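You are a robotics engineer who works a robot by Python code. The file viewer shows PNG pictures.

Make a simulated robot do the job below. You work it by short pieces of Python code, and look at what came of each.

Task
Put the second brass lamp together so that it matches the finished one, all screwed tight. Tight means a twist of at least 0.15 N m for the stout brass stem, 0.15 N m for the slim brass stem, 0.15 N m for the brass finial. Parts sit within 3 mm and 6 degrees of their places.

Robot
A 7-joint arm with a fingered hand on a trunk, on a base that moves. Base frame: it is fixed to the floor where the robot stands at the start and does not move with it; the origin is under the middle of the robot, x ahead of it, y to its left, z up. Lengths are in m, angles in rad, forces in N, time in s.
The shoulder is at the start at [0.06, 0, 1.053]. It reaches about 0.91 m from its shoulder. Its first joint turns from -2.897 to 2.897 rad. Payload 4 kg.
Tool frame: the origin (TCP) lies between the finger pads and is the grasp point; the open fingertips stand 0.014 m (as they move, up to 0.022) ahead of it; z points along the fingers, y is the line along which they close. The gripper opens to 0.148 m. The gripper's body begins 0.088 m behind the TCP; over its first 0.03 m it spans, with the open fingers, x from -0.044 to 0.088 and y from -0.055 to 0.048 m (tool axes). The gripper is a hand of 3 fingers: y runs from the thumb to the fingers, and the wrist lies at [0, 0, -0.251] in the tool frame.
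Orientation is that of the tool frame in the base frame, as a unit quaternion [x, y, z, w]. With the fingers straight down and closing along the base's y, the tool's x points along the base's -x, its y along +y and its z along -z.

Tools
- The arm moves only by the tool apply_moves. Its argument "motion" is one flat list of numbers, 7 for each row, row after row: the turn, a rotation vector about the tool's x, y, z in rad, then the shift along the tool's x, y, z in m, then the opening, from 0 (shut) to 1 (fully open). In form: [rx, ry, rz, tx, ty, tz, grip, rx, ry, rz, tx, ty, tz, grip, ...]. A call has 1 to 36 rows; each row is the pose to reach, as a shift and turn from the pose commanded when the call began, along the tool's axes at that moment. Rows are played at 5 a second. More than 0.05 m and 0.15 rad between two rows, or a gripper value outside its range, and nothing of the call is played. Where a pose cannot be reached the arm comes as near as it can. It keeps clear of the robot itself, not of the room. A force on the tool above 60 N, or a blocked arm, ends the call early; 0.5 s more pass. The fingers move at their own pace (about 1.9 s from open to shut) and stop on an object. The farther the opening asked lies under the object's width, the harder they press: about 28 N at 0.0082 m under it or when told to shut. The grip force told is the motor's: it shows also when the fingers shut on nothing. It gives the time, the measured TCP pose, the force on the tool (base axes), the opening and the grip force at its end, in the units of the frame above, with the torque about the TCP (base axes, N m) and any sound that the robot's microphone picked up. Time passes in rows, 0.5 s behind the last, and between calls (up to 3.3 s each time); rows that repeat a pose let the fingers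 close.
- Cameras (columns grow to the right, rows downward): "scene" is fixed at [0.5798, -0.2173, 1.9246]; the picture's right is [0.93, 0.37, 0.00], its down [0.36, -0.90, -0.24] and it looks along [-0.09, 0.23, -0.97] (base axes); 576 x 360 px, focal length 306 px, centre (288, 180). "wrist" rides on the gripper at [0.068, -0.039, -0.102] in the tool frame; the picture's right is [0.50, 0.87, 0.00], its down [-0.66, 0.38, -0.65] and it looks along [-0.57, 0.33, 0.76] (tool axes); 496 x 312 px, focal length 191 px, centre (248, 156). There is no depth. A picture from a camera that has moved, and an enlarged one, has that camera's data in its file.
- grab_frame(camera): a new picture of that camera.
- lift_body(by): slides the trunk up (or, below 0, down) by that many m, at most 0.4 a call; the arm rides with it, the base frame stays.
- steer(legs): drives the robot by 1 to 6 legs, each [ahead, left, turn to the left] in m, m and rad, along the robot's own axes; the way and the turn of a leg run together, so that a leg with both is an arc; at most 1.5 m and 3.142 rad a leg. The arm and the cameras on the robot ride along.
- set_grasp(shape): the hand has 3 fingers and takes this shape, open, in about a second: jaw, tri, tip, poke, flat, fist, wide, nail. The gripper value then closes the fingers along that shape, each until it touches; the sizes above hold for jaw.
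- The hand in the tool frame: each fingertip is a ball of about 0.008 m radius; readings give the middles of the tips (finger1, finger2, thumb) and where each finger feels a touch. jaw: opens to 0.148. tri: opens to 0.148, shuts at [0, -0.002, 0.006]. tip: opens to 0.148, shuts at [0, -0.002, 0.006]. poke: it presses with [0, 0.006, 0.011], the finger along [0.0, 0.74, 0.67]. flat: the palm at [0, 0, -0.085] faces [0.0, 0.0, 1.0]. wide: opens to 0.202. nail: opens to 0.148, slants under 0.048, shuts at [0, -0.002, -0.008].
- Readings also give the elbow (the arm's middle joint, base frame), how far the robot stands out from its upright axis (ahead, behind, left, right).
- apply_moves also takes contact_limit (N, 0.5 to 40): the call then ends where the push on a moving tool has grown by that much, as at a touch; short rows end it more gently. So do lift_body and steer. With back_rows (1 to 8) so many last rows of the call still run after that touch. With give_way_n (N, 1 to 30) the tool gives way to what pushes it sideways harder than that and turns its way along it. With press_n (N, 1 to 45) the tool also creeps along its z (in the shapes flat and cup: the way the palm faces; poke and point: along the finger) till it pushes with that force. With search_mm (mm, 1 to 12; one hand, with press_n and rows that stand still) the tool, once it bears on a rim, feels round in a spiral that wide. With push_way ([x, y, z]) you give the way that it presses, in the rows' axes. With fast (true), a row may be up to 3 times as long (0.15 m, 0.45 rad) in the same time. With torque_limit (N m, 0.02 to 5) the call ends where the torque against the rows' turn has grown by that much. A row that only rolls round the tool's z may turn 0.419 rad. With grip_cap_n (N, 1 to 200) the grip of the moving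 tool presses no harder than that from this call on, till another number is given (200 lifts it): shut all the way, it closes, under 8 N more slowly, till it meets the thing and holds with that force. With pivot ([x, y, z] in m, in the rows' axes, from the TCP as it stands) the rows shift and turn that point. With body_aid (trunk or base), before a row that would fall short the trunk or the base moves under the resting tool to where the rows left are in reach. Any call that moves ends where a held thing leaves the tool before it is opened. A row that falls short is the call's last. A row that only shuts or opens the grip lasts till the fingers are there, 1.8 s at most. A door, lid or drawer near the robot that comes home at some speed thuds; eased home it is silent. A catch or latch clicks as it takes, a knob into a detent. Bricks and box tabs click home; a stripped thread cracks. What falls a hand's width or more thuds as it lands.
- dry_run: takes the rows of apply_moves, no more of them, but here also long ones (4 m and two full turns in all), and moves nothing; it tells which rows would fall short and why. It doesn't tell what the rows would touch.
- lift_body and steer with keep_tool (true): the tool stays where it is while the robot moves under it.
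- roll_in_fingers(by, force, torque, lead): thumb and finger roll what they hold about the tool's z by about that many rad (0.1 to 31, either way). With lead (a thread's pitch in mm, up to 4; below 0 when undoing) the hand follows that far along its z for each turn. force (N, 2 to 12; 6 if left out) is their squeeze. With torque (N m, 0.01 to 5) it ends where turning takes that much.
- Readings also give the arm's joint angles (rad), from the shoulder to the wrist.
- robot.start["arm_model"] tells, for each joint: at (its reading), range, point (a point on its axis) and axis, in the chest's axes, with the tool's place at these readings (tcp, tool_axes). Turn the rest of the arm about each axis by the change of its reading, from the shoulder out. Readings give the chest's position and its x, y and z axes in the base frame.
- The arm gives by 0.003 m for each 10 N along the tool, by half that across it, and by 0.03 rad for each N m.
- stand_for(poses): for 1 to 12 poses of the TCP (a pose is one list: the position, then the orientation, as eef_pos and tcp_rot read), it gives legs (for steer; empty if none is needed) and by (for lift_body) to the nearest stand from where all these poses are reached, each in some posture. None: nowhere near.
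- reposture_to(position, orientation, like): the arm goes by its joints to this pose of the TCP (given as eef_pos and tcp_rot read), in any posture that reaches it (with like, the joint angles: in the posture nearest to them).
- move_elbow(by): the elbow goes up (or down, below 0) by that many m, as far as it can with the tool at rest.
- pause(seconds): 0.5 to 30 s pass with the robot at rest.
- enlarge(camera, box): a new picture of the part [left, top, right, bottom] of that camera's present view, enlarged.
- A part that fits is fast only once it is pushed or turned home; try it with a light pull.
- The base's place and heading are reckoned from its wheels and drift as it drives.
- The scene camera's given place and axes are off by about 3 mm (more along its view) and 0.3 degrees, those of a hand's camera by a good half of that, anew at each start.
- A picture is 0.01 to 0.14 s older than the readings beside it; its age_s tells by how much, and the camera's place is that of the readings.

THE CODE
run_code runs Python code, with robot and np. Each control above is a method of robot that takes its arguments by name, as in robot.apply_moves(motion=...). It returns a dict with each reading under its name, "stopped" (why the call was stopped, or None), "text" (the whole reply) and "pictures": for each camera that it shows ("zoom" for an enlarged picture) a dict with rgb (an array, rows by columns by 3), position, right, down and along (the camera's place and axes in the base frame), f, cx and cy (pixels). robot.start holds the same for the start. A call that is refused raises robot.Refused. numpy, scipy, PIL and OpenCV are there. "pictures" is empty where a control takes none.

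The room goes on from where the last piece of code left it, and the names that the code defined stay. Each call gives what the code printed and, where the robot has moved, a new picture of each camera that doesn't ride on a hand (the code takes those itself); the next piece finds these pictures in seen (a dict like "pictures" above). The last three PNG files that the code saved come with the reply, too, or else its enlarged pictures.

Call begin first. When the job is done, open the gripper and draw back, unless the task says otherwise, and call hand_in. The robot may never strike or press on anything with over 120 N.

Request:
begin()

```text
The code runs in /workdir/runs/start0.
time_s: 0.0
eef_pos: [0.2389, -0.2369, 1.0529]
tcp_rot: [0.0, 1.0, -0.001, 0.0]
force: [-0.4, -0.6, 1.1]
torque: [0.0, -0.01, -0.01]
grip_width: 0.1482
grasp_force: 0.1
shape: jaw
fingertips: [[0.0713, 0.0413, 0.0061], [-0.0703, 0.0418, 0.0063], [0.0006, -0.0825, 0.0061]]
joint angles: [-0.016, -0.241, -0.808, 2.114, -0.187, 1.203, -2.279]
elbow: [0.003, -0.0279, 1.3866]
trunk travel left (down, up): [-0.488, 0.102]
robot x, y, heading: [-0.0018, -0.0018, -0.0]
stands out: [0.321, 0.285, 0.337, 0.328]
chest position: [0.0001, -0.0006, 1.0533]
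chest axes: [[1.0, 0.0, 0.0], [0.0, 1.0, 0.0], [0.0, 0.0, 1.0]]
at 0 s; pictures: scene
```

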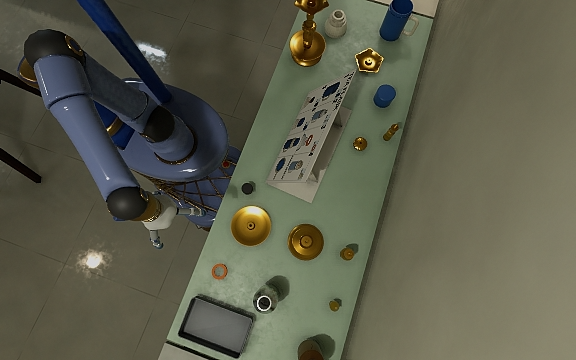

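```python
from PIL import Image
import json
print({k:v for k,v in robot.start.items() if k not in('pictures',)})
def save(p,name):
    Image.fromarray(p['rgb'].astype(np.uint8)).save(name)
r=robot.enlarge(camera='scene',box=[270,0,430,100]); save(r['pictures']['zoom'],'a.png'); print(r['text'])
r=robot.enlarge(camera='scene',box=[260,60,420,210]); save(r['pictures']['zoom'],'b.png')
r=robot.enlarge(camera='scene',box=[200,170,380,330]); save(r['pictures']['zoom'],'c.png')
print({k:v for k,v in r['pictures']['zoom'].items() if k!='rgb'}, r['pictures']['zoom']['rgb'].shape)
```

```text
{'stopped': None, 'text': 'time_s: 0.0\neef_pos: [0.2389, -0.2369, 1.0529]\ntcp_rot: [0.0, 1.0, -0.001, 0.0]\nforce: [-0.4, -0.6, 1.1]\ntorque: [0.0, -0.01, -0.01]\ngrip_width: 0.1482\ngrasp_force: 0.1\nshape: jaw\nfingertips: [[0.0713, 0.0413, 0.0061], [-0.0703, 0.0418, 0.0063], [0.0006, -0.0825, 0.0061]]\njoint angles: [-0.016, -0.241, -0.808, 2.114, -0.187, 1.203, -2.279]\nelbow: [0.003, -0.0279, 1.3866]\ntrunk travel left (down, up): [-0.488, 0.102]\nrobot x, y, heading: [-0.0018, -0.0018, -0.0]\nstands out: [0.321, 0.285, 0.337, 0.328]\nchest position: [0.0001, -0.0006, 1.0533]\nchest axes: [[1.0, 0.0, 0.0], [0.0, 1.0, 0.0], [0.0, 0.0, 1.0]]', 'time_s': 0.0, 'eef_pos': [0.2389, -0.2369, 1.0529], 'tcp_rot': [0.0, 1.0, -0.001, 0.0], 'force': [-0.4, -0.6, 1.1], 'torque': [0.0, -0.01, -0.01], 'grip_width': 0.1482, 'grasp_force': 0.1, 'shape': 'jaw', 'fingertips': [[0.0713, 0.0413, 0.0061], [-0.0703, 0.0418, 0.0063], [0.0006, -0.0825, 0.0061]], 'joint angles': [-0.016, -0.241, -0.808, 2.114, -0.187, 1.203, -2.279], 'elbow': [0.003, -0.0279, 1.3866], 'trunk travel left (down, up)': [-0.488, 0.102], 'robot x, y, heading': [-0.0018, -0.0018, -0.0], 'stands out': [0.321, 0.285, 0.337, 0.328], 'chest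 position': [0.0001, -0.0006, 1.0533], 'chest axes': [[1.0, 0.0, 0.0], [0.0, 1.0, 0.0], [0.0, 0.0, 1.0]], 'arm_model': {'at': [-0.01553, -0.24155, -0.80721, 2.11447, -0.1864, 1.20201, -2.27975], 'range': [[-2.86234, 2.86234], [-1.46608, 2.05949], [-2.56563, 2.56563], [0.03491, 2.56563], [-2.86234, 2.86234], [-2.00713, 2.00713], [-3.00197, 3.00197]], 'point': [[0.06, 0.0, -0.1617], [0.06, 0.0, 0.0002], [0.0359, -0.0004, 0.0982], [0.0044, -0.0273, 0.3331], [0.0831, -0.1037, 0.3292], [0.2388, -0.2372, 0.2499], [0.2388, -0.2372, 0.1799]], 'axis': [[0.0, 0.0, -1.0], [-0.0156, 0.9999, 0.0], [-0.2392, -0.0037, 0.971], [0.6906, 0.7023, 0.1728], [0.7079, -0.6073, -0.3607], [0.6511, 0.759, 0.0], [-0.0001, 0.0001, -1.0]], 'slides': [False, False, False, False, False, False, False], 'tcp': [0.2387, -0.2372, -0.0008], 'tool_axes': [[-1.0, 0.0001, 0.0001], [0.0001, 1.0, 0.0001], [-0.0001, 0.0001, -1.0]]}}
3.60 times; it has an f, cx and cy of its own
{'position': array([ 0.5798, -0.2173,  1.9246]), 'right': array([0.9298, 0.3681, 0.    ]), 'down': array([ 0.3569, -0.9015, -0.2449]), 'along': array([-0.0902,  0.2277, -0.9695]), 'f': 689.1, 'cx': 283.5, 'cy': 22.5, 'age_s': 0.102} (360, 576, 3)
at 0 s; pictures: a.png, b.png, c.png
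```

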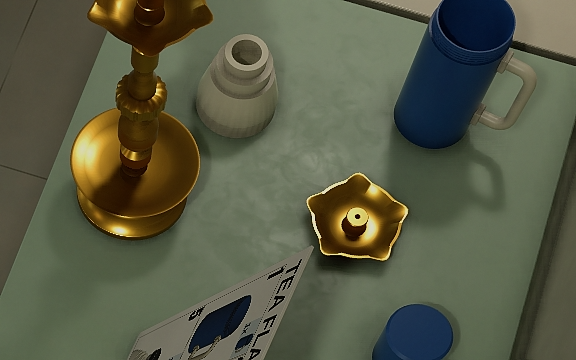

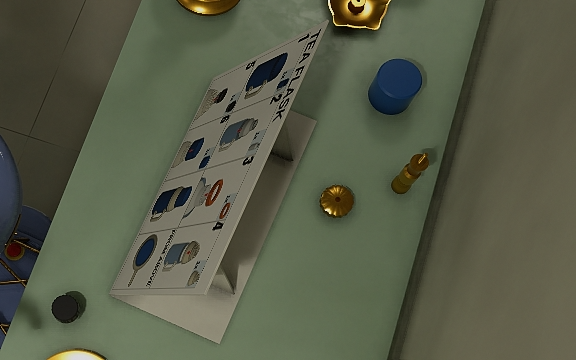

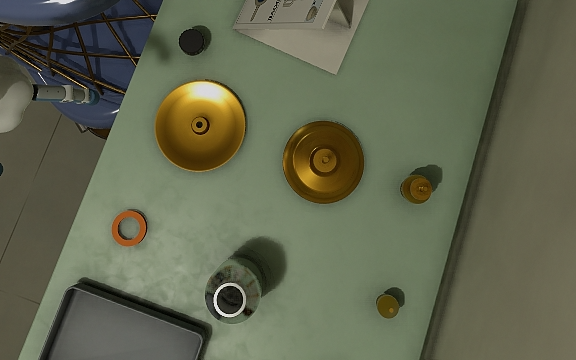

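```python
def zoom(cx,cy,w=96,cam='scene'):
    W,H=(576,360) if cam=='scene' else (496,312)
    h=w*H/W
    l=int(np.clip(cx-w/2,0,W-w)); t=int(np.clip(cy-h/2,0,H-h))
    r=robot.enlarge(camera=cam,box=[l,t,l+int(w),t+int(round(h))])
    return r['pictures']['zoom']
def grid(ps,name,cols=2):
    ims=[p['rgb'] if isinstance(p,dict) else p for p in ps]
    h=max(i.shape[0] for i in ims); w=max(i.shape[1] for i in ims)
    rows=(len(ims)+cols-1)//cols
    G=np.zeros((rows*h,cols*w,3),np.uint8)
    for k,i in enumerate(ims):
        G[(k//cols)*h:(k//cols)*h+i.shape[0],(k%cols)*w:(k%cols)*w+i.shape[1]]=i
    Image.fromarray(G).save(name)
Z={}
for n,(x,y) in dict(ref=(310,30),bowl=(368,60),knop=(376,138),dish=(251,226),foot=(320,244),small=(335,304),low=(310,335),cap=(248,190)).items():
    Z[n]=zoom(x,y)
grid([Z[k] for k in ['ref','bowl','knop','dish']],'a.png')
grid([Z[k] for k in ['foot','small','low','cap']],'b.png')
```

```text
at 0 s; pictures: a.png, b.png
```

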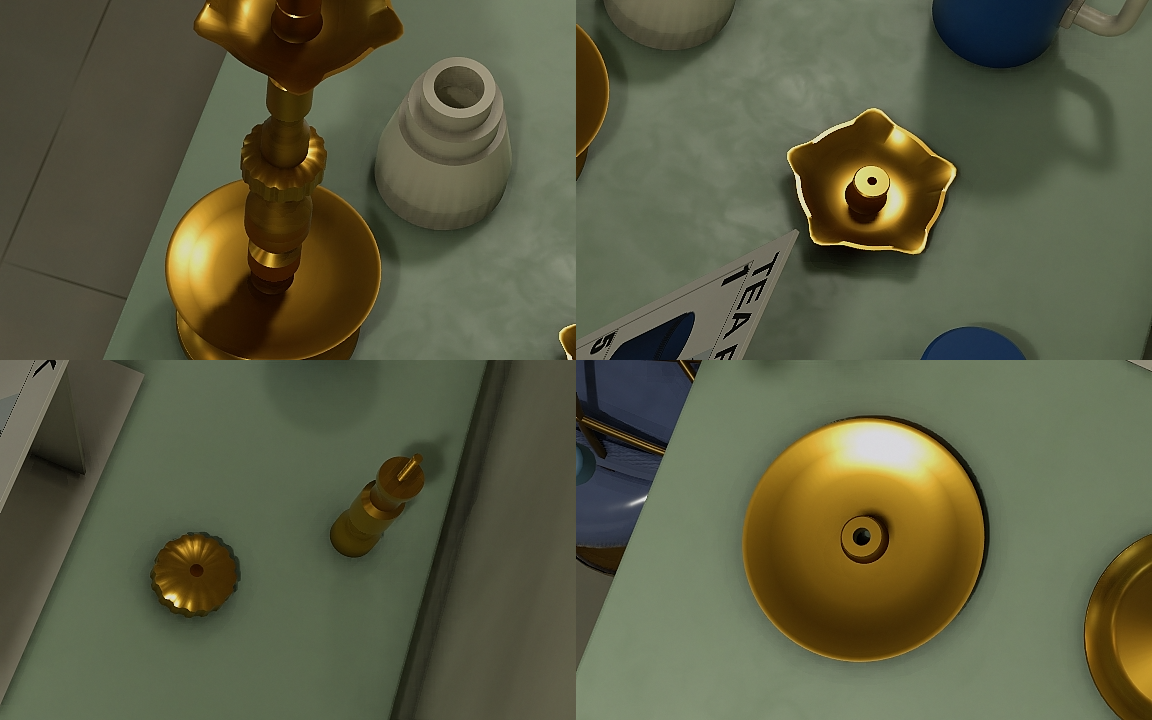

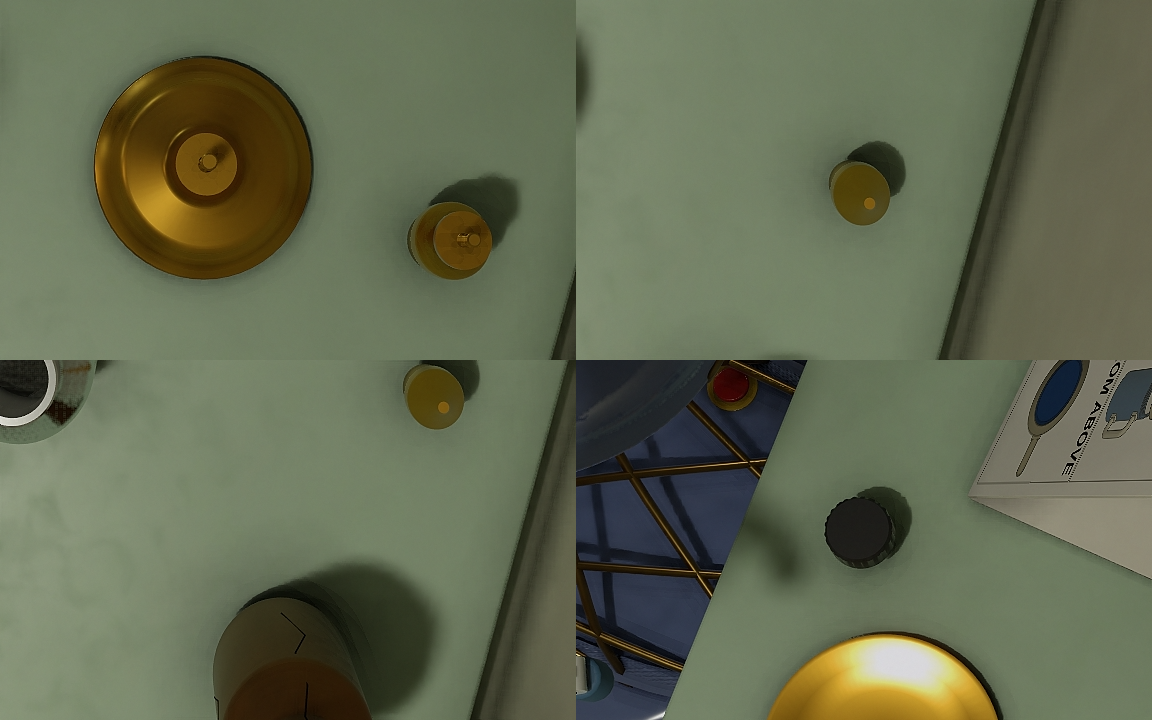

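```python
from scipy.spatial.transform import Rotation as Rot
def ray(p,u,v):
    d=np.array(p['along'])+np.array(p['right'])*(u-p['cx'])/p['f']+np.array(p['down'])*(v-p['cy'])/p['f']
    return np.array(p['position']),d/np.linalg.norm(d)
def onz(p,u,v,z):
    o,d=ray(p,u,v); return o+d*(z-o[2])/d[2]
def proj(p,X):
    X=np.asarray(X,float)-np.array(p['position']); z=X@np.array(p['along'])
    return np.stack([p['cx']+p['f']*(X@np.array(p['right']))/z,p['cy']+p['f']*(X@np.array(p['down']))/z],-1)
def tri(obs):
    A=np.zeros((3,3));b=np.zeros(3)
    for p,u,v in obs:
        o,d=ray(p,u,v);M=np.eye(3)-np.outer(d,d);A+=M;b+=M@o
    X=np.linalg.solve(A,b)
    return X,[np.round(proj(p,X)-[u,v],1) for p,u,v in obs]
r=robot.grab_frame(camera='wrist'); W0=r['pictures']['wrist']; save(W0,'a.png')
print({k:v for k,v in W0.items() if k!='rgb'})
S0=robot.grab_frame(camera='scene')['pictures']['scene']
Image.fromarray(S0['rgb']).resize((1152,720),Image.LANCZOS).save('b.png')
for z in (0.7,0.8,0.9):
  print(z,{n:np.round(onz(S0,u,v,z)[:2],3).tolist() for n,(u,v) in dict(ref=(307,52),bowl=(368,62),knop=(360,143),slim=(387,137),dish=(251,226),foot=(306,242),stout=(346,254),fin=(334,303),edge=(200,262)).items()})
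```

```text
{'position': array([ 0.1707, -0.2763,  1.1553]), 'right': array([-5.003e-01,  8.659e-01, -2.000e-04]), 'down': array([0.6546, 0.3783, 0.6546]), 'along': array([ 0.5669,  0.3273, -0.756 ]), 'f': 191.1, 'cx': 248.0, 'cy': 156.0, 'age_s': 0.084}
0.7 {'ref': [0.323, 0.669], 'bowl': [0.601, 0.722], 'knop': [0.691, 0.334], 'slim': [0.79, 0.403], 'dish': [0.399, -0.159], 'foot': [0.624, -0.137], 'stout': [0.785, -0.123], 'fin': [0.801, -0.308], 'edge': [0.27, -0.359]}
0.8 {'ref': [0.344, 0.596], 'bowl': [0.599, 0.645], 'knop': [0.682, 0.289], 'slim': [0.773, 0.352], 'dish': [0.413, -0.164], 'foot': [0.62, -0.144], 'stout': [0.768, -0.13], 'fin': [0.783, -0.301], 'edge': [0.295, -0.347]}
0.9 {'ref': [0.365, 0.524], 'bowl': [0.598, 0.569], 'knop': [0.673, 0.244], 'slim': [0.755, 0.301], 'dish': [0.428, -0.169], 'foot': [0.617, -0.15], 'stout': [0.751, -0.138], 'fin': [0.765, -0.293], 'edge': [0.321, -0.336]}
at 0 s; pictures: a.png, b.png
```

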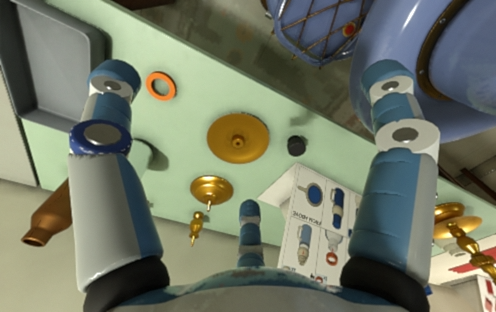

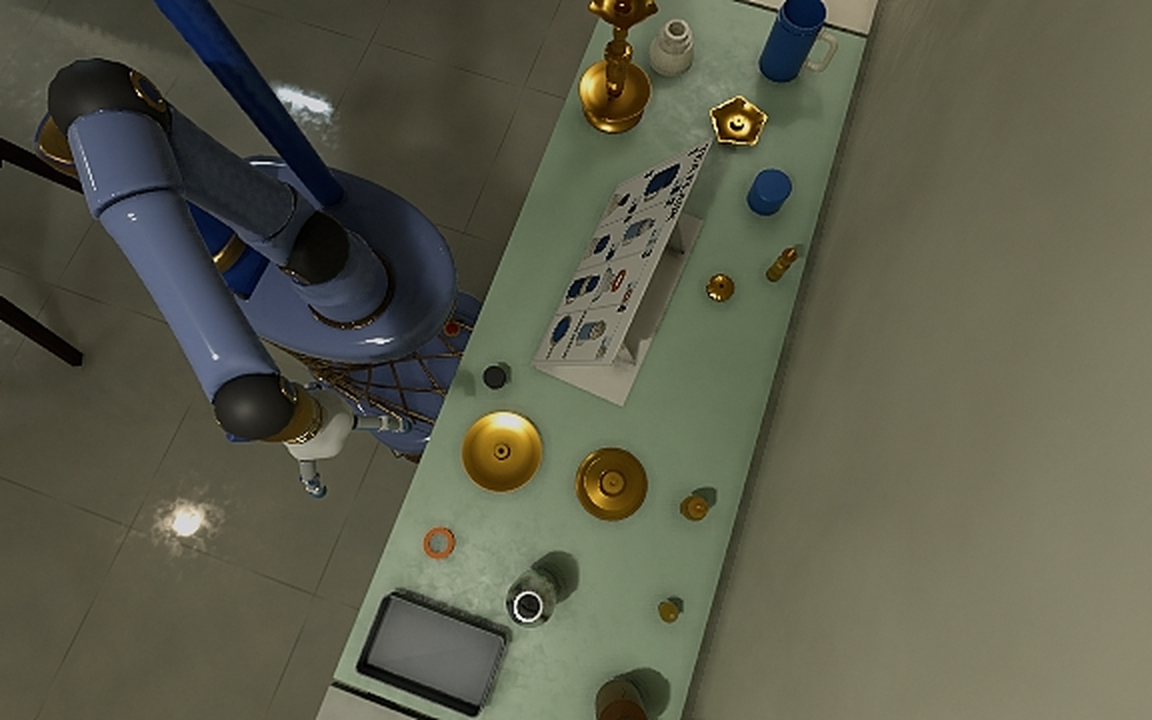

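```python
WZ=[zoom(200,115,160,'wrist'),zoom(215,205,120,'wrist'),zoom(450,235,124,'wrist'),zoom(290,140,120,'wrist')]
grid(WZ,'a.png')
print([w['rgb'].shape for w in WZ])
print(tri([(S0,219.5,271.3),(W0,161,85)]))
print(tri([(S0,251,225.6),(W0,238,143)]))
```

```text
[(312, 496, 3), (312, 496, 3), (312, 496, 3), (312, 496, 3)]
(array([ 0.37136942, -0.35161615,  0.79174821]), [array([-0.,  0.]), array([0.1, 0.1])])
(array([ 0.41307374, -0.16283893,  0.80151665]), [array([-0. ,  0.1]), array([0.1, 0. ])])
at 0 s; pictures: a.png
```

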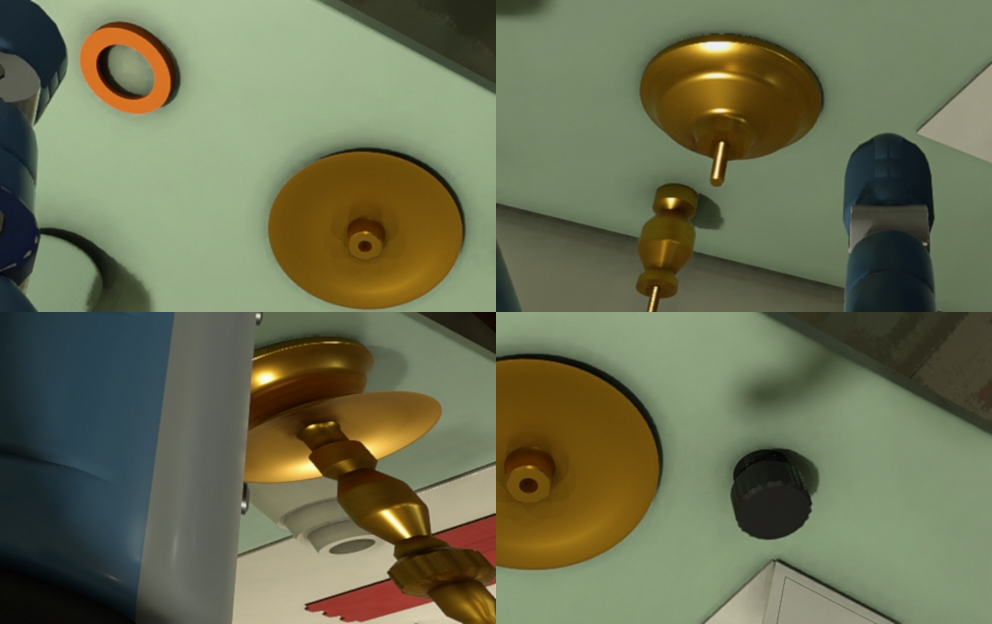

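```python
ST={'r':robot.start,'grip':1.0}
def upd(r):
    if 'eef_pos' in r: ST['r']=r
    return r
def P(): return np.array(ST['r']['eef_pos'],float)
def RR(): return Rot.from_quat(ST['r']['tcp_rot'])
def Rdown(yaw=0.0):  # yaw about base z from the standard fingers-down pose
    return Rot.from_euler('z',yaw)*Rot.from_quat([0,1,0,0])
def brief(r):
    keys=['time_s','eef_pos','force','torque','grip_width','grasp_force','joint angles','stopped']
    print({k:r.get(k) for k in keys if k in r})
    ex=[l for l in r['text'].split('\n') if not any(l.startswith(k) for k in ['time_s','eef_pos','tcp_rot','force:','torque:','grip_width','grasp_force','shape','fingertips','joint angles','elbow','trunk travel','robot x','stands out','chest'])]
    if ex: print('  ',ex)
def mkrows(wps,step=0.04,astep=0.12,grip=None):
    p0,R0=P(),RR(); rows=[]; pa,Ra=p0,R0
    g=ST['grip'] if grip is None else grip
    for pb,Rb in wps:
        pb=np.array(pb,float); Rb=Ra if Rb is None else Rb
        rv=(Ra.inv()*Rb).as_rotvec()
        n=max(1,int(np.ceil(max(np.linalg.norm(pb-pa)/step,np.linalg.norm(rv)/astep))))
        for i in range(1,n+1):
            s=i/n; p=pa+(pb-pa)*s; R=Ra*Rot.from_rotvec(rv*s)
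            rows.append(list((R0.inv()*R).as_rotvec())+list(R0.inv().apply(p-p0))+[g])
        pa,Ra=pb,Rb
    return rows
def flat(rows): return [float(x) for r in rows for x in r]
def dry(p,R=None,via=()):
    r=robot.dry_run(motion=flat(mkrows(list(via)+[(p,R)],0.05,0.15)[-36:] if 0 else mkrows(list(via)+[(p,R)],0.1,0.3))); return r['text']
def go(p,R=None,step=0.04,astep=0.12,grip=None,hold=0,quiet=False,via=(),**kw):
    if grip is not None: ST['grip']=grip
    rows=mkrows(list(via)+[(p,R)],step,astep); rows+= [rows[-1]]*hold
    assert len(rows)<=36,len(rows)
    r=upd(robot.apply_moves(motion=flat(rows),**kw))
    if not quiet or r['stopped']: brief(r)
    return r
def grip(g,n=1,**kw):
    ST['grip']=g
    r=upd(robot.apply_moves(motion=flat([[0,0,0,0,0,0,g]]*n),**kw)); brief(r); return r
def wr(): return robot.grab_frame(camera='wrist')['pictures']['wrist']
def sc(): return robot.grab_frame(camera='scene')['pictures']['scene']
q=[0,1,0,0]
for n,p in dict(stout=[0.768,-0.13,0.87],fin=[0.783,-0.301,0.82],slim=[0.773,0.352,0.86],knop=[0.682,0.289,0.8],bowl=[0.6,0.645,0.82],top=[0.62,-0.144,1.2]).items():
    print(n,robot.stand_for(poses=[p+q])['text'])
save(zoom(330,50,330,'wrist'),'a.png')
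```

```text
stout legs: [[0.225, 0.0, 0.0]]
by: 0.1
fin legs: [[0.225, -0.15, 0.0]]
by: 0.1
slim legs: [[0.225, 0.15, 0.0]]
by: 0.1
knop legs: [[0.15, 0.15, 0.0]]
by: 0.0
bowl legs: [[0.15, 0.3, 0.0]]
by: 0.0
top legs: [[0.15, 0.0, 0.0]]
by: 0.1
at 0 s; pictures: scene, a.png
```

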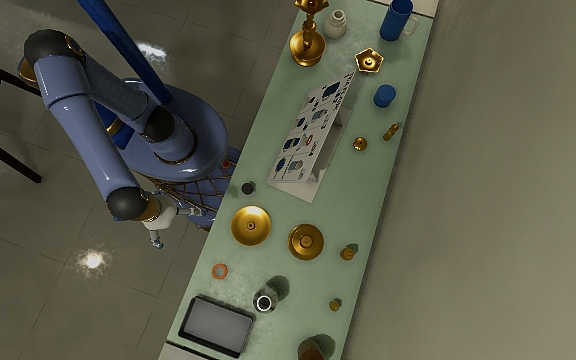

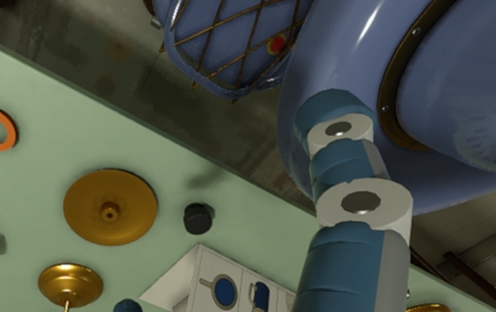

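```python
CP=np.array([0.068,-0.039,-0.102]); 
_a=np.array([-0.5669,0.3273,0.756]); _r=np.array([0.5,0.866,0]); _a/=np.linalg.norm(_a); _r-= _a*(_a@_r); _r/=np.linalg.norm(_r); _d=np.cross(_a,_r)
CM=np.stack([_r,_d,_a],1)
def campose(c,look,up=(0,0,1)):
    c=np.array(c,float);A=np.array(look)-c;A/=np.linalg.norm(A);D=np.array(up,float);D=D-A*(A@D);D/=np.linalg.norm(D);Rr=np.cross(D,A)
    R=Rot.from_matrix(np.stack([Rr,D,A],1)@CM.T)
    return c-R.apply(CP),R
def up2(p,k=2,rot=True):
    im=Image.fromarray(p['rgb']); im=im.resize((im.width*k,im.height*k),Image.LANCZOS)
    return np.array(im.rotate(180) if rot else im)
r=upd(robot.lift_body(by=0.1)); brief(r)
print(dry([0.3,-0.33,1.15],Rdown(0.0)))
go([0.3,-0.36,1.15],Rdown(0.0))
W1=wr(); Image.fromarray(up2(W1,2,False)).save('a.png')
```

```text
{'time_s': 1.8, 'eef_pos': [0.2387, -0.2378, 1.1518], 'force': [0.5, 0.5, -0.5], 'torque': [0.02, 0.03, 0.01], 'grip_width': 0.1482, 'grasp_force': 0.0, 'joint angles': [-0.016, -0.243, -0.808, 2.114, -0.187, 1.204, -2.279], 'stopped': None}
every row is in reach
fingertips at the last pose, as now bent (base frame): [[0.229, -0.288, 1.145], [0.371, -0.288, 1.145], [0.3, -0.411, 1.144]]
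{'time_s': 3.0, 'eef_pos': [0.3009, -0.3584, 1.1499], 'force': [-0.2, -0.2, 0.3], 'torque': [0.03, -0.02, 0.0], 'grip_width': 0.1482, 'grasp_force': 0.1, 'joint angles': [0.225, 0.36, -0.956, 1.667, 0.304, 1.279, -2.813], 'stopped': None}
   ["joints allow a turn about the tool's z of: [6.283, -0.175]"]
at 3 s; pictures: scene, a.png
```

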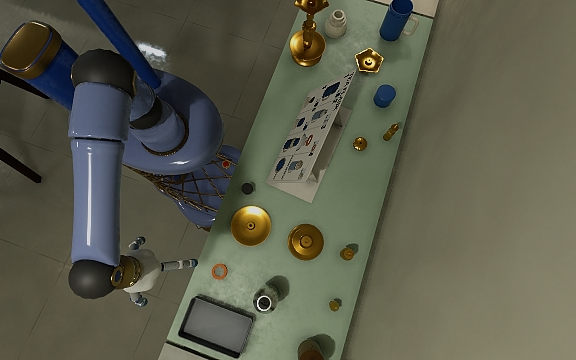

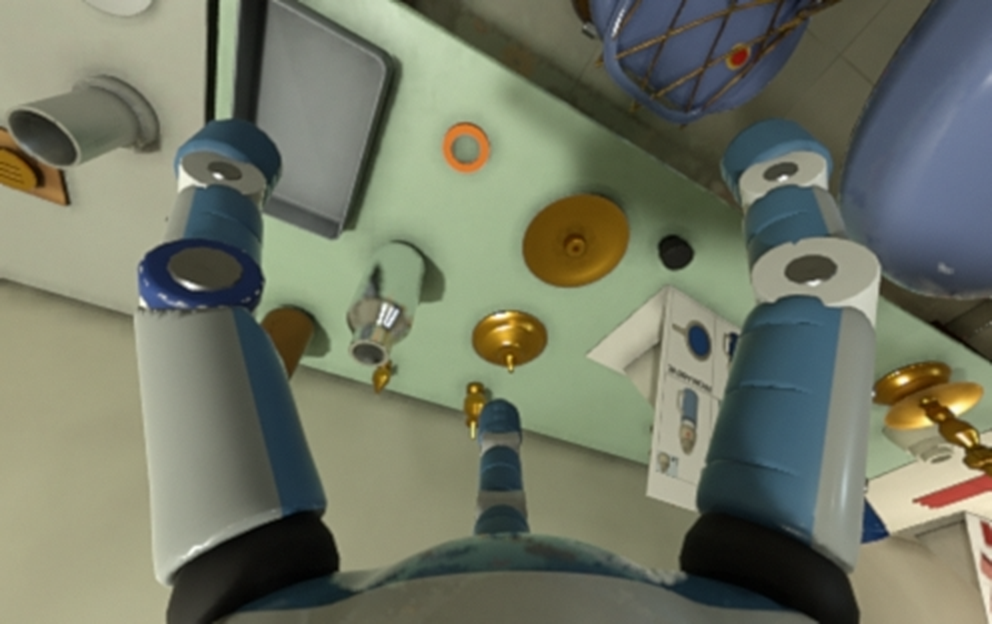

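```python
S1=sc()
def T(*o):
    X,e=tri(o); print(np.round(X,4),[x.tolist() for x in e]); return X
print('red'); T((S1,226,163.5),(W1,739/2,56/2),(W0,349,30))
print('glass top'); T((S0,263.5,303),(W1,369/2,353/2))
print('card top near'); T((S0,312,181.5),(W1,647/2,496/2))
print('card bottom near'); T((S0,267,183),(W1,668/2,286/2),(W0,297,164))
print('card back'); T((S0,311,203),(W1,587/2,356/2),(W0,257,199))
print('foot stud tip'); T((Z['foot'],209,162),(WZ[1],717-496,181))
print('foot stud base'); T((Z['foot'],206,164),(WZ[1],721-496,142))
print('stout shoulder'); T((Z['foot'],463,240),(WZ[1],655-496,288))
print('finial tip'); T((Z['small'],869.5-576,203),(W1,379/2,391/2))
print('stout tip'); T((Z['foot'],474,240),(W1,473/2,436/2))
grid([zoom(330,40,160,'wrist'),zoom(215,185,90,'wrist'),zoom(220,200,140,'scene'),zoom(250,50,200,'wrist')],'a.png')
```

```text
red
[0.0699 0.1288 0.2605] [[0.9, 1.3], [1.5, -0.4], [1.0, -0.7]]
glass top
[ 0.5609 -0.3642  0.9706] [[-0.0, 0.2], [0.2, 0.0]]
card top near
[0.5649 0.0135 1.0388] [[-0.1, -0.3], [-0.4, -0.0]]
card bottom near
[0.4051 0.008  0.7871] [[0.2, 0.4], [0.8, 0.3], [-0.1, -0.4]]
card back
[ 0.5882 -0.0024  0.7879] [[0.1, 0.3], [0.4, -0.1], [-0.0, 0.1]]
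foot stud tip
[ 0.6196 -0.1427  0.8574] [[0.0, -0.9], [-0.8, -0.1]]
foot stud base
[ 0.6198 -0.1434  0.8268] [[-0.2, 1.3], [1.0, 0.3]]
stout shoulder
[ 0.7671 -0.1314  0.8645] [[-0.0, -0.0], [-0.1, 0.1]]
finial tip
[ 0.7842 -0.3075  0.8507] [[0.1, -1.9], [-0.3, -0.0]]
stout tip
[ 0.7686 -0.1324  0.891 ] [[0.3, 2.4], [0.4, 0.0]]
at 3 s; pictures: a.png
```

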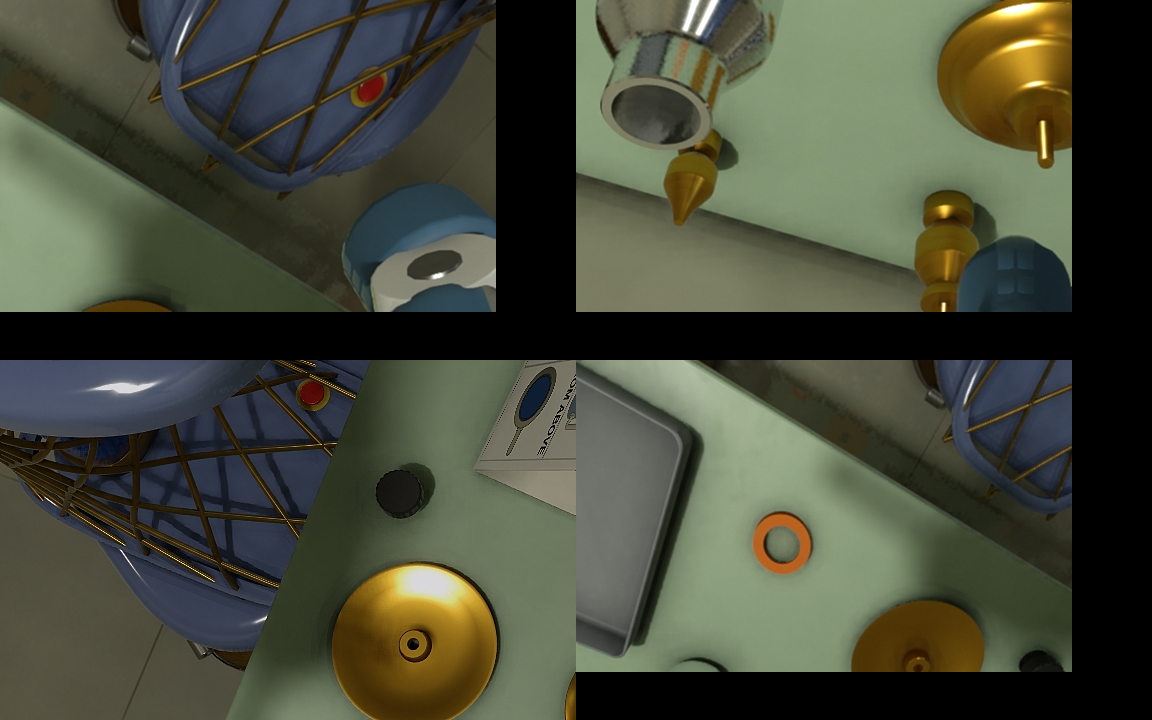

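```python
print(tri([(W1,687/2,121/2),(W0,319,66)]))
print(tri([(W1,600/2,62/2),(W0,268,33)]))
p,R=campose([0.08,-0.52,1.05],[0.28,-0.1,0.45])
print(p,R.as_matrix().round(2)); print(dry(p,R))
go(p,R)
W2=wr(); Image.fromarray(up2(W2,2,True)).save('a.png')
```

```text
(array([0.22393112, 0.07008067, 0.37150953]), [array([-0. ,  0.1]), array([-0. , -0.1])])
(array([ 0.23344901, -0.15924825,  0.36663152]), [array([ 0. , -0.1]), array([-0. ,  0.1])])
[ 0.11148344 -0.454408    0.94390814] [[-0.82 -0.57 -0.02]
 [-0.57  0.82 -0.05]
 [ 0.05 -0.03 -1.  ]]
every row is in reach
fingertips at the last pose, as now bent (base frame): [[0.029, -0.462, 0.94], [0.146, -0.382, 0.934], [0.157, -0.523, 0.94]]
{'time_s': 5.0, 'eef_pos': [0.1105, -0.4553, 0.9451], 'force': [-0.7, -0.7, -0.2], 'torque': [0.02, 0.05, -0.03], 'grip_width': 0.1482, 'grasp_force': 0.1, 'joint angles': [2.072, 0.735, 0.824, 1.88, -0.775, 0.827, -3.011], 'stopped': None}
   ["joints allow a turn about the tool's z of: [6.283, -0.175]"]
at 5 s; pictures: scene, a.png
```

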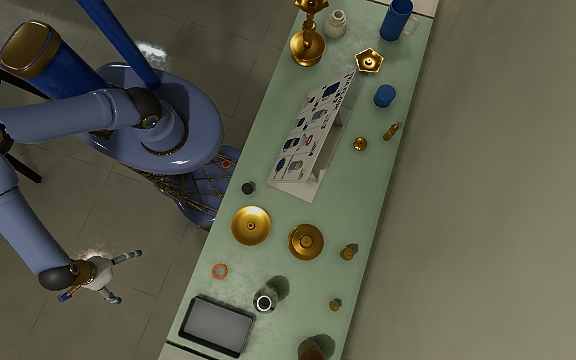

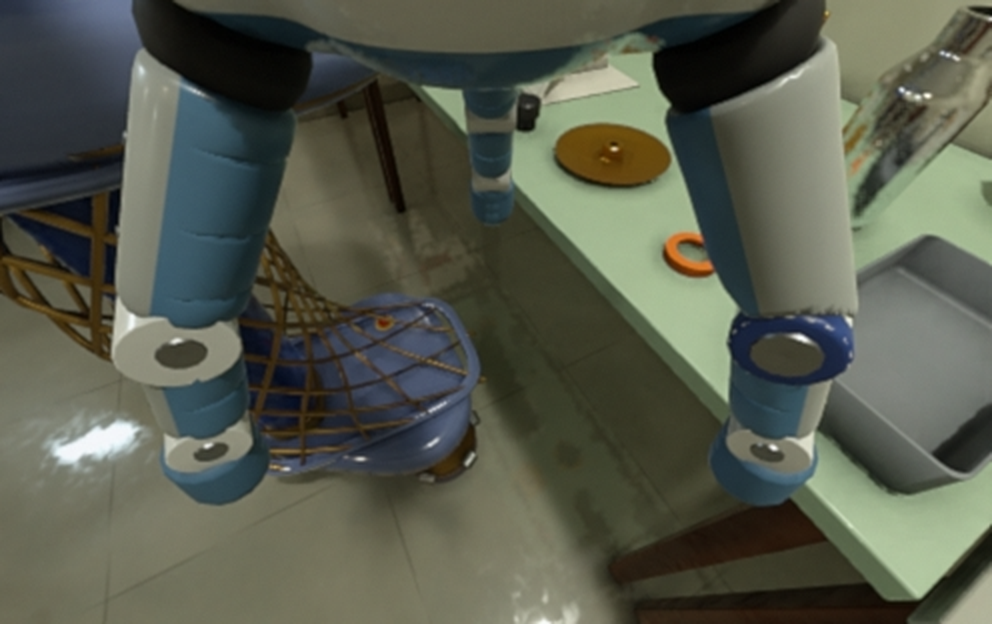

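```python
print(ST['r']['elbow'],ST['r']['stands out'],ST['r']['chest position'])
p,R=campose([0.17,-0.52,0.92],[0.13,0,0.78])
print(p,R.as_matrix().round(2)); print(dry(p,R))
```

```text
[-0.0312, -0.2278, 1.3882] [0.261, 0.285, 0.337, 0.549] [0.0011, -0.0004, 1.1538]
[ 0.16086069 -0.39825602  0.87945526] [[-0.44 -0.9  -0.04]
 [-0.75  0.35  0.56]
 [-0.49  0.28 -0.83]]
would fall short: row 2, 3 (row 2: joint 6, 7 at its end (1 is at the shoulder); short by 0.007 m and 0.052 rad; another posture of the arm reaches the last pose; with body_aid the robot looks for a place from which the rows are in reach)
fingertips at the last pose, as now bent (base frame): [[0.093, -0.434, 0.85], [0.156, -0.327, 0.919], [0.234, -0.423, 0.85]]
at 5 s; pictures: scene
```

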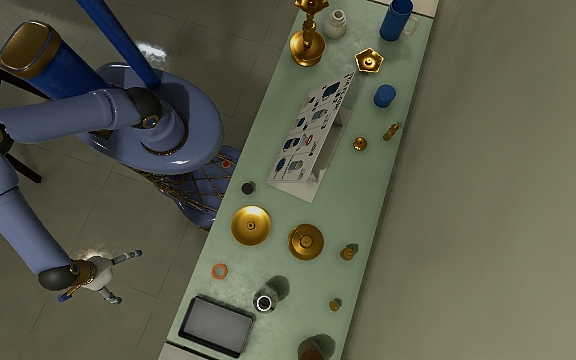

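```python
AM=robot.start['arm_model']; q0=np.array(AM['at']); QR=np.array(AM['range'])
def fk(q,chest=None,allpts=False):
    Rm=np.eye(3);t=np.zeros(3);pts=[]
    for i in range(7):
        a=np.array(AM['axis'][i]);a=a/np.linalg.norm(a);c=np.array(AM['point'][i])
        pts.append(Rm@c+t)
        Ri=Rot.from_rotvec(a*(q[i]-q0[i])).as_matrix()
        t=t+Rm@(c-Ri@c);Rm=Rm@Ri
    C=np.array(ST['r']['chest position']) if chest is None else np.array(chest)
    CA=np.array(ST['r']['chest axes']).T if chest is None else np.eye(3)
    p=CA@(Rm@np.array(AM['tcp'])+t)+C
    R=Rot.from_matrix(CA@Rm@np.array(AM['tool_axes']).T)
    if allpts: return p,R,[CA@x+C for x in pts]
    return p,R
from scipy.optimize import least_squares
def ik(p,R,like,chest=None,w=0.01):
    like=np.array(like,float)
    def f(q):
        pp,Rq=fk(q,chest); return np.r_[(pp-p)*10,(Rq.inv()*R).as_rotvec()*3,w*(q-like)]
    s=least_squares(f,np.clip(like,QR[:,0]+.03,QR[:,1]-.03),bounds=(QR[:,0]+.02,QR[:,1]-.02))
    return s.x,np.linalg.norm(f(s.x)[:6])
print(fk(ST['r']['joint angles'])[0],P())
pp,Rq=fk([0,0.6,0,1.3,0,1.24,0]);print(pp,Rq.as_matrix().round(2))
pp,Rq=fk([0,0,0,0,0,0,0]);print(pp,Rq.as_matrix().round(2))
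print(ik(p,R,ST['r']['joint angles']))
Rt=Rot.from_rotvec([0.45,0,0])*Rot.from_euler('z',-0.15)*RR()
print(dry([0.13,-0.42,0.90],Rt))
```

```text
[ 0.111078   -0.45550463  0.94406695] [ 0.1105 -0.4553  0.9451]
[ 5.99571623e-01 -3.14780860e-04  1.09030299e+00] [[-0.  1.  0.]
 [ 1.  0. -0.]
 [-0.  0. -1.]]
[ 6.14107224e-02 -1.75377243e-04  2.06472459e+00] [[-0. -1.  0.]
 [ 1. -0.  0.]
 [-0.  0.  1.]]
(array([ 2.10565055,  1.83650114,  1.70008858,  1.60198851, -1.35409252,
        1.98713   , -2.98197   ]), np.float64(0.530736429151394))
every row is in reach
fingertips at the last pose, as now bent (base frame): [[0.048, -0.413, 0.898], [0.176, -0.355, 0.919], [0.166, -0.485, 0.863]]
at 5 s; pictures: scene
```

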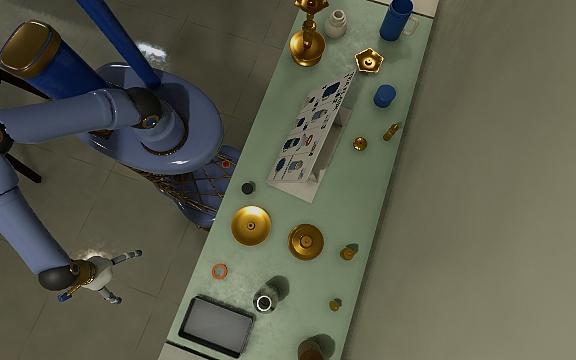

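```python
go([0.13,-0.42,0.90],Rt)
W3=wr(); Image.fromarray(up2(W3,2,True)).save('a.png')
# overlay a grid on the plane y=0
import cv2
im=up2(W3,2,False).copy()
for x in np.arange(0,0.41,0.05):
    pts=(proj(W3,[[x,0,z] for z in np.arange(0.3,1.01,0.05)])*2).astype(np.int32); cv2.polylines(im,[pts],False,(255,0,0) if abs(x-0.3)<.01 else (255,255,0),1)
for z in np.arange(0.286,1.01,0.1):
    pts=(proj(W3,[[x,0,z] for x in np.arange(0,0.41,0.05)])*2).astype(np.int32); cv2.polylines(im,[pts],False,(255,0,0) if abs(z-0.786)<.01 else (255,255,0),1)
Image.fromarray(im).rotate(180).save('b.png')
```

```text
{'time_s': 6.2, 'eef_pos': [0.1295, -0.4188, 0.8976], 'force': [-0.5, 0.0, 0.6], 'torque': [-0.04, 0.0, 0.02], 'grip_width': 0.1482, 'grasp_force': 0.2, 'joint angles': [1.97, 1.08, 0.864, 1.541, -0.677, 1.309, -2.955], 'stopped': None}
   ["joints allow a turn about the tool's z of: [6.283, -0.349]"]
at 6 s; pictures: scene, a.png, b.png
```

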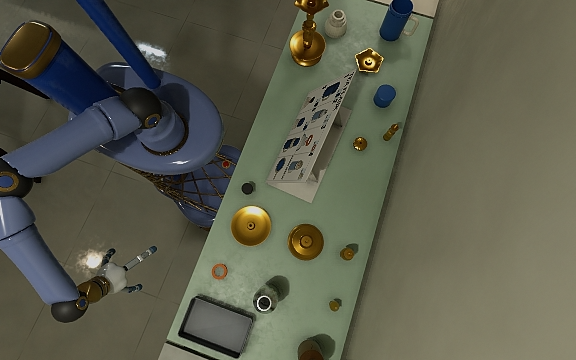

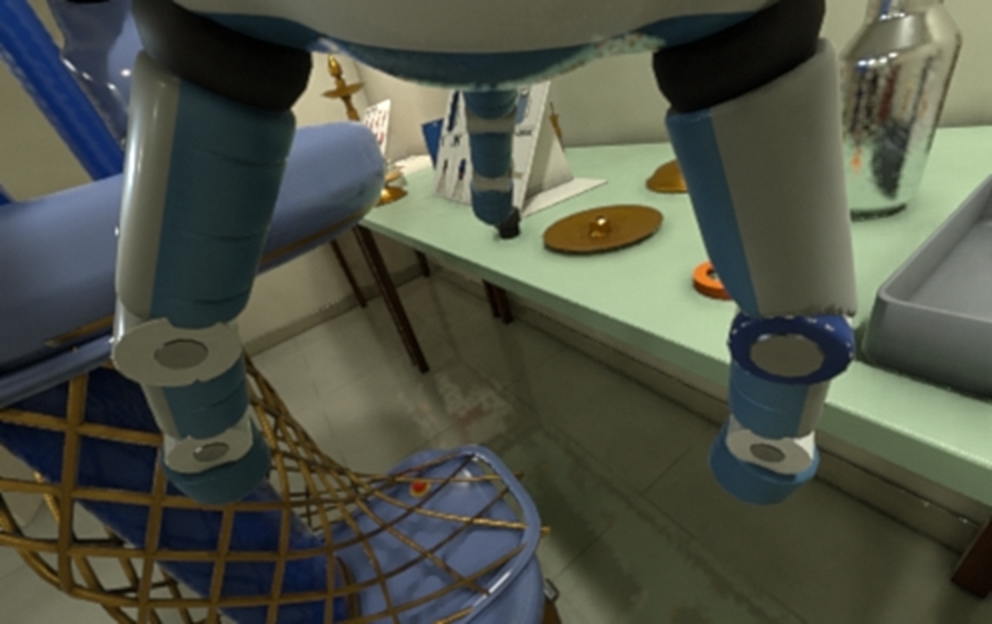

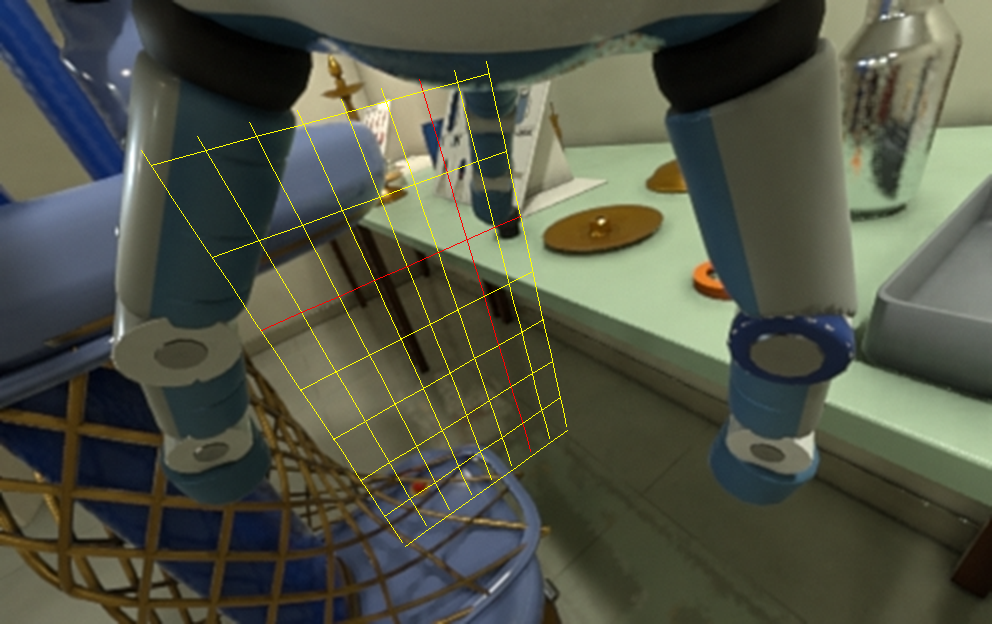

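```python
go([0.17,-0.42,1.2],Rdown(-0.6))
print(dry([0.40,-0.1,1.25],Rdown(-0.3)))
go([0.40,-0.1,1.25],Rdown(-0.3))
print(ST['r']['elbow'],ST['r']['chest position'])
p,R=campose([0.36,0.18,1.16],[0.35,0.58,0.98])
print(p,R.as_matrix().round(2)); print(dry(p,R))
```

```text
{'time_s': 8.7, 'eef_pos': [0.1724, -0.4206, 1.2022], 'force': [-0.3, -0.4, 0.2], 'torque': [-0.02, -0.04, 0.03], 'grip_width': 0.1482, 'grasp_force': 0.0, 'joint angles': [2.044, 0.33, 0.953, 1.524, -0.272, 1.424, -2.046], 'stopped': None}
   ["joints allow a turn about the tool's z of: [5.236, -1.571]"]
every row is in reach
fingertips at the last pose, as now bent (base frame): [[0.344, -0.04, 1.243], [0.479, -0.082, 1.242], [0.375, -0.179, 1.243]]
{'time_s': 11.4, 'eef_pos': [0.3992, -0.1011, 1.2496], 'force': [0.0, 0.3, 0.0], 'torque': [-0.03, 0.04, -0.02], 'grip_width': 0.1482, 'grasp_force': 0.1, 'joint angles': [1.951, -0.305, 1.363, 1.672, 0.297, 1.539, -1.88], 'stopped': None}
   ["joints allow a turn about the tool's z of: [5.411, -1.396]"]
[0.1297, 0.0747, 1.4782] [0.0007, -0.0005, 1.1527]
[0.3573748  0.29400878 1.10046759] [[-0.48 -0.88 -0.01]
 [-0.8   0.43  0.42]
 [-0.36  0.21 -0.91]]
every row is in reach
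fingertips at the last pose, as now bent (base frame): [[0.287, 0.258, 1.076], [0.355, 0.371, 1.128], [0.429, 0.262, 1.076]]
at 11 s; pictures: scene
```

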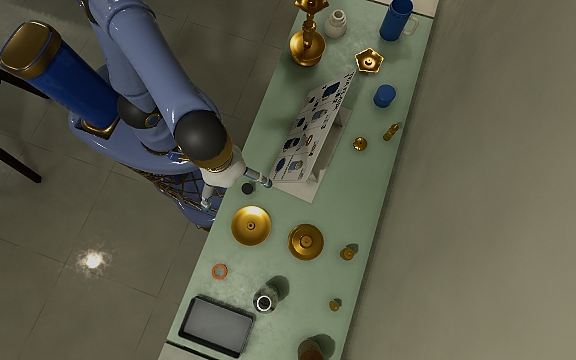

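```python
qq,e=ik(P(),RR(),[0.28,0.1,0,1.6,0,1.4,-1.5]); print(qq.round(2),e)
r=upd(robot.reposture_to(position=list(P()),orientation=list(RR().as_quat()),like=[float(x) for x in qq])); brief(r)
p,R=campose([0.33,0.17,1.12],[0.45,0.58,1.02])
print(p,R.as_matrix().round(2)); print(dry(p,R)); print(ik(p,R,r['joint angles']))
```

```text
[ 0.28 -0.02 -0.01  1.67  0.    1.5  -1.56] 6.728228686315222e-06
{'time_s': 14.3, 'eef_pos': [0.4006, -0.101, 1.2487], 'force': [-0.3, 0.4, -0.1], 'torque': [-0.02, -0.03, 0.02], 'grip_width': 0.1482, 'grasp_force': 0.0, 'joint angles': [0.641, -0.019, 0.34, 1.672, 0.012, 1.494, -1.569], 'stopped': None}
[0.36485984 0.28830363 1.08342072] [[-0.68 -0.72  0.16]
 [-0.53  0.63  0.56]
 [-0.51  0.29 -0.81]]
every row is in reach
fingertips at the last pose, as now bent (base frame): [[0.287, 0.279, 1.054], [0.383, 0.355, 1.126], [0.423, 0.239, 1.054]]
(array([ 0.27857021,  0.04256135,  0.80504212,  2.32426241,  0.93074606,
        0.49258696, -2.58783369]), np.float64(0.00027146665358831725))
at 14 s; pictures: scene
```

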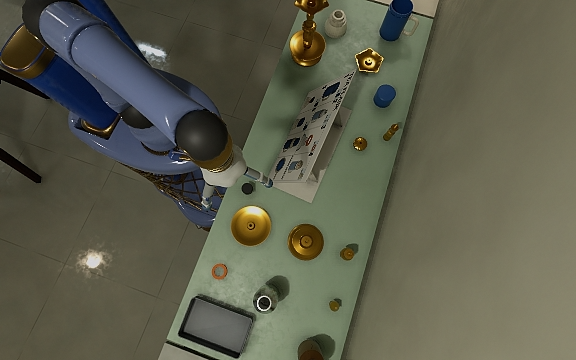

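```python
go(p,R,via=[([0.38,0.15,1.2],Rdown(0.3))])
W4=wr(); Image.fromarray(up2(W4,2,True)).save('a.png')
print(proj(W4,[[0.35,0.58,z] for z in (0.786,0.9,1.0,1.1,1.2)]))
```

```text
{'time_s': 17.7, 'eef_pos': [0.3628, 0.289, 1.0822], 'force': [0.5, -0.1, -1.0], 'torque': [-0.03, 0.02, 0.0], 'grip_width': 0.1482, 'grasp_force': 0.1, 'joint angles': [0.106, 0.038, 0.63, 2.328, 0.942, 0.494, -2.599], 'stopped': None}
   ["joints allow a turn about the tool's z of: [5.585, -0.349]"]
[[287.62041894  60.82747569]
 [289.95472627 103.35221826]
 [292.2476062  145.12226629]
 [294.81235011 191.84493788]
 [297.70035701 244.45658379]]
at 18 s; pictures: scene, a.png
```

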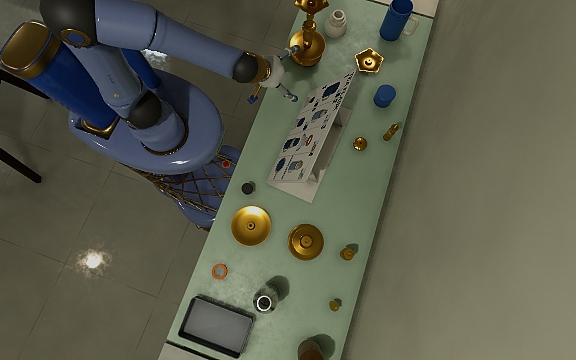

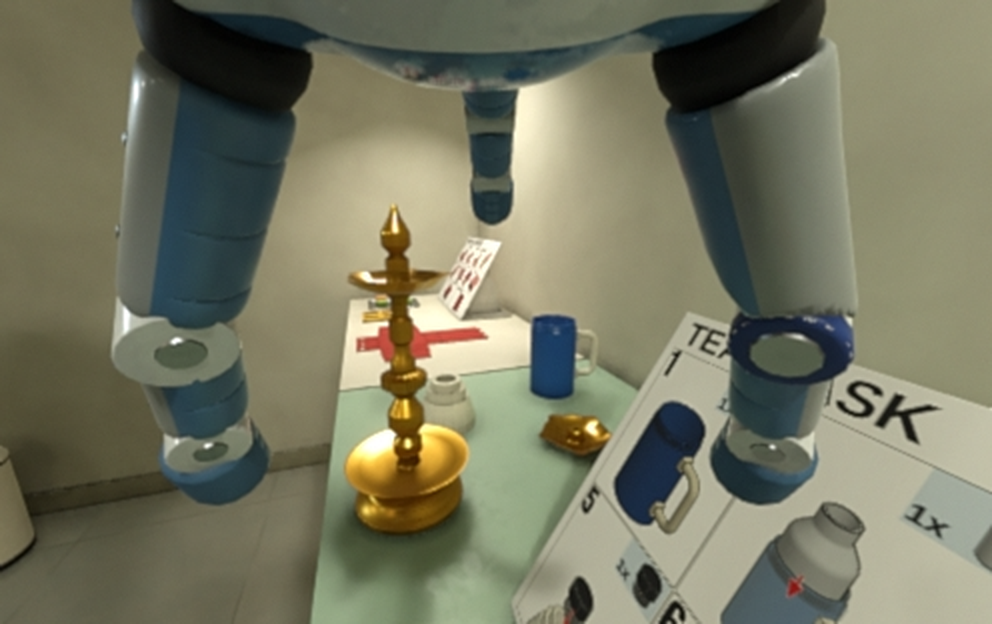

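```python
def side(ax,z0,z1,half=0.08,ppm=3000,cam='wrist',base=None,ticks=True,store=None):
    """metric view on the vertical plane through ax (x,y) that faces the camera"""
    base=base or (wr() if cam=='wrist' else sc())
    c=np.array(base['position']); v=np.array([ax[0]-c[0],ax[1]-c[1],0.]); v/=np.linalg.norm(v); h=np.array([v[1],-v[0],0])
    S,Zz=np.meshgrid(np.arange(-half,half,1/ppm),np.arange(z1,z0,-1/ppm))
    X=np.array([ax[0],ax[1],0])+S[...,None]*h+Zz[...,None]*np.array([0,0,1.])
    out=warp(X,base,cam,store)
    if ticks:
        for z in np.arange(np.ceil(z0*100)/100,z1,0.01):
            y=int(round((z1-z)*ppm)); cv2.line(out,(0,y),(14,y),(255,255,255),1); cv2.putText(out,'%.2f'%z,(16,y+4),0,0.35,(255,255,255),1)
        for s in np.arange(-np.floor(half*100)/100,half,0.01):
            x=int(round((s+half)*ppm)); cv2.line(out,(x,0),(x,16 if abs(s)<1e-4 else 8),(255,255,255),1); cv2.line(out,(x,out.shape[0]-(16 if abs(s)<1e-4 else 8)),(x,out.shape[0]),(255,255,255),1)
    return out
def warp(X,base,cam,store=None,maxtiles=8):
    W,H=(576,360) if cam=='scene' else (496,312)
    uv=proj(base,X)
    out=cv2.remap(base['rgb'],(uv[...,0]-.5).astype(np.float32),(uv[...,1]-.5).astype(np.float32),cv2.INTER_CUBIC)
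    u0,v0=np.clip(uv.reshape(-1,2).min(0),0,[W,H]);u1,v1=np.clip(uv.reshape(-1,2).max(0),0,[W,H])
    k=6
    while True:
        w=int(W/k);h=int(H/k);nx=max(1,int(np.ceil((u1-u0)/(w-3))));ny=max(1,int(np.ceil((v1-v0)/(h-3))))
        if nx*ny<=maxtiles or k<=2: break
        k-=1
    for i in range(nx):
        for j in range(ny):
            z=zoom(u0+(u1-u0)*(i+.5)/nx,v0+(v1-v0)*(j+.5)/ny,w,cam)
            if store is not None: store.append(z)
            uz=proj(z,X);m=(uz[...,0]>1)&(uz[...,0]<z['rgb'].shape[1]-1)&(uz[...,1]>1)&(uz[...,1]<z['rgb'].shape[0]-1)
            o=cv2.remap(z['rgb'],(uz[...,0]-.5).astype(np.float32),(uz[...,1]-.5).astype(np.float32),cv2.INTER_CUBIC);out[m]=o[m]
    return out
REF=T((S0,309.5,42),(W4,496-407/2,312-462/2))
a=side(REF,0.96,1.16,half=0.07,ppm=4000);b=side(REF,0.77,0.97,half=0.08,ppm=4000)
grid([a,b],'a.png')
```

```text
[0.3404 0.6414 0.804 ] [[0.5, 0.6], [1.1, 0.5]]
at 18 s; pictures: a.png
```

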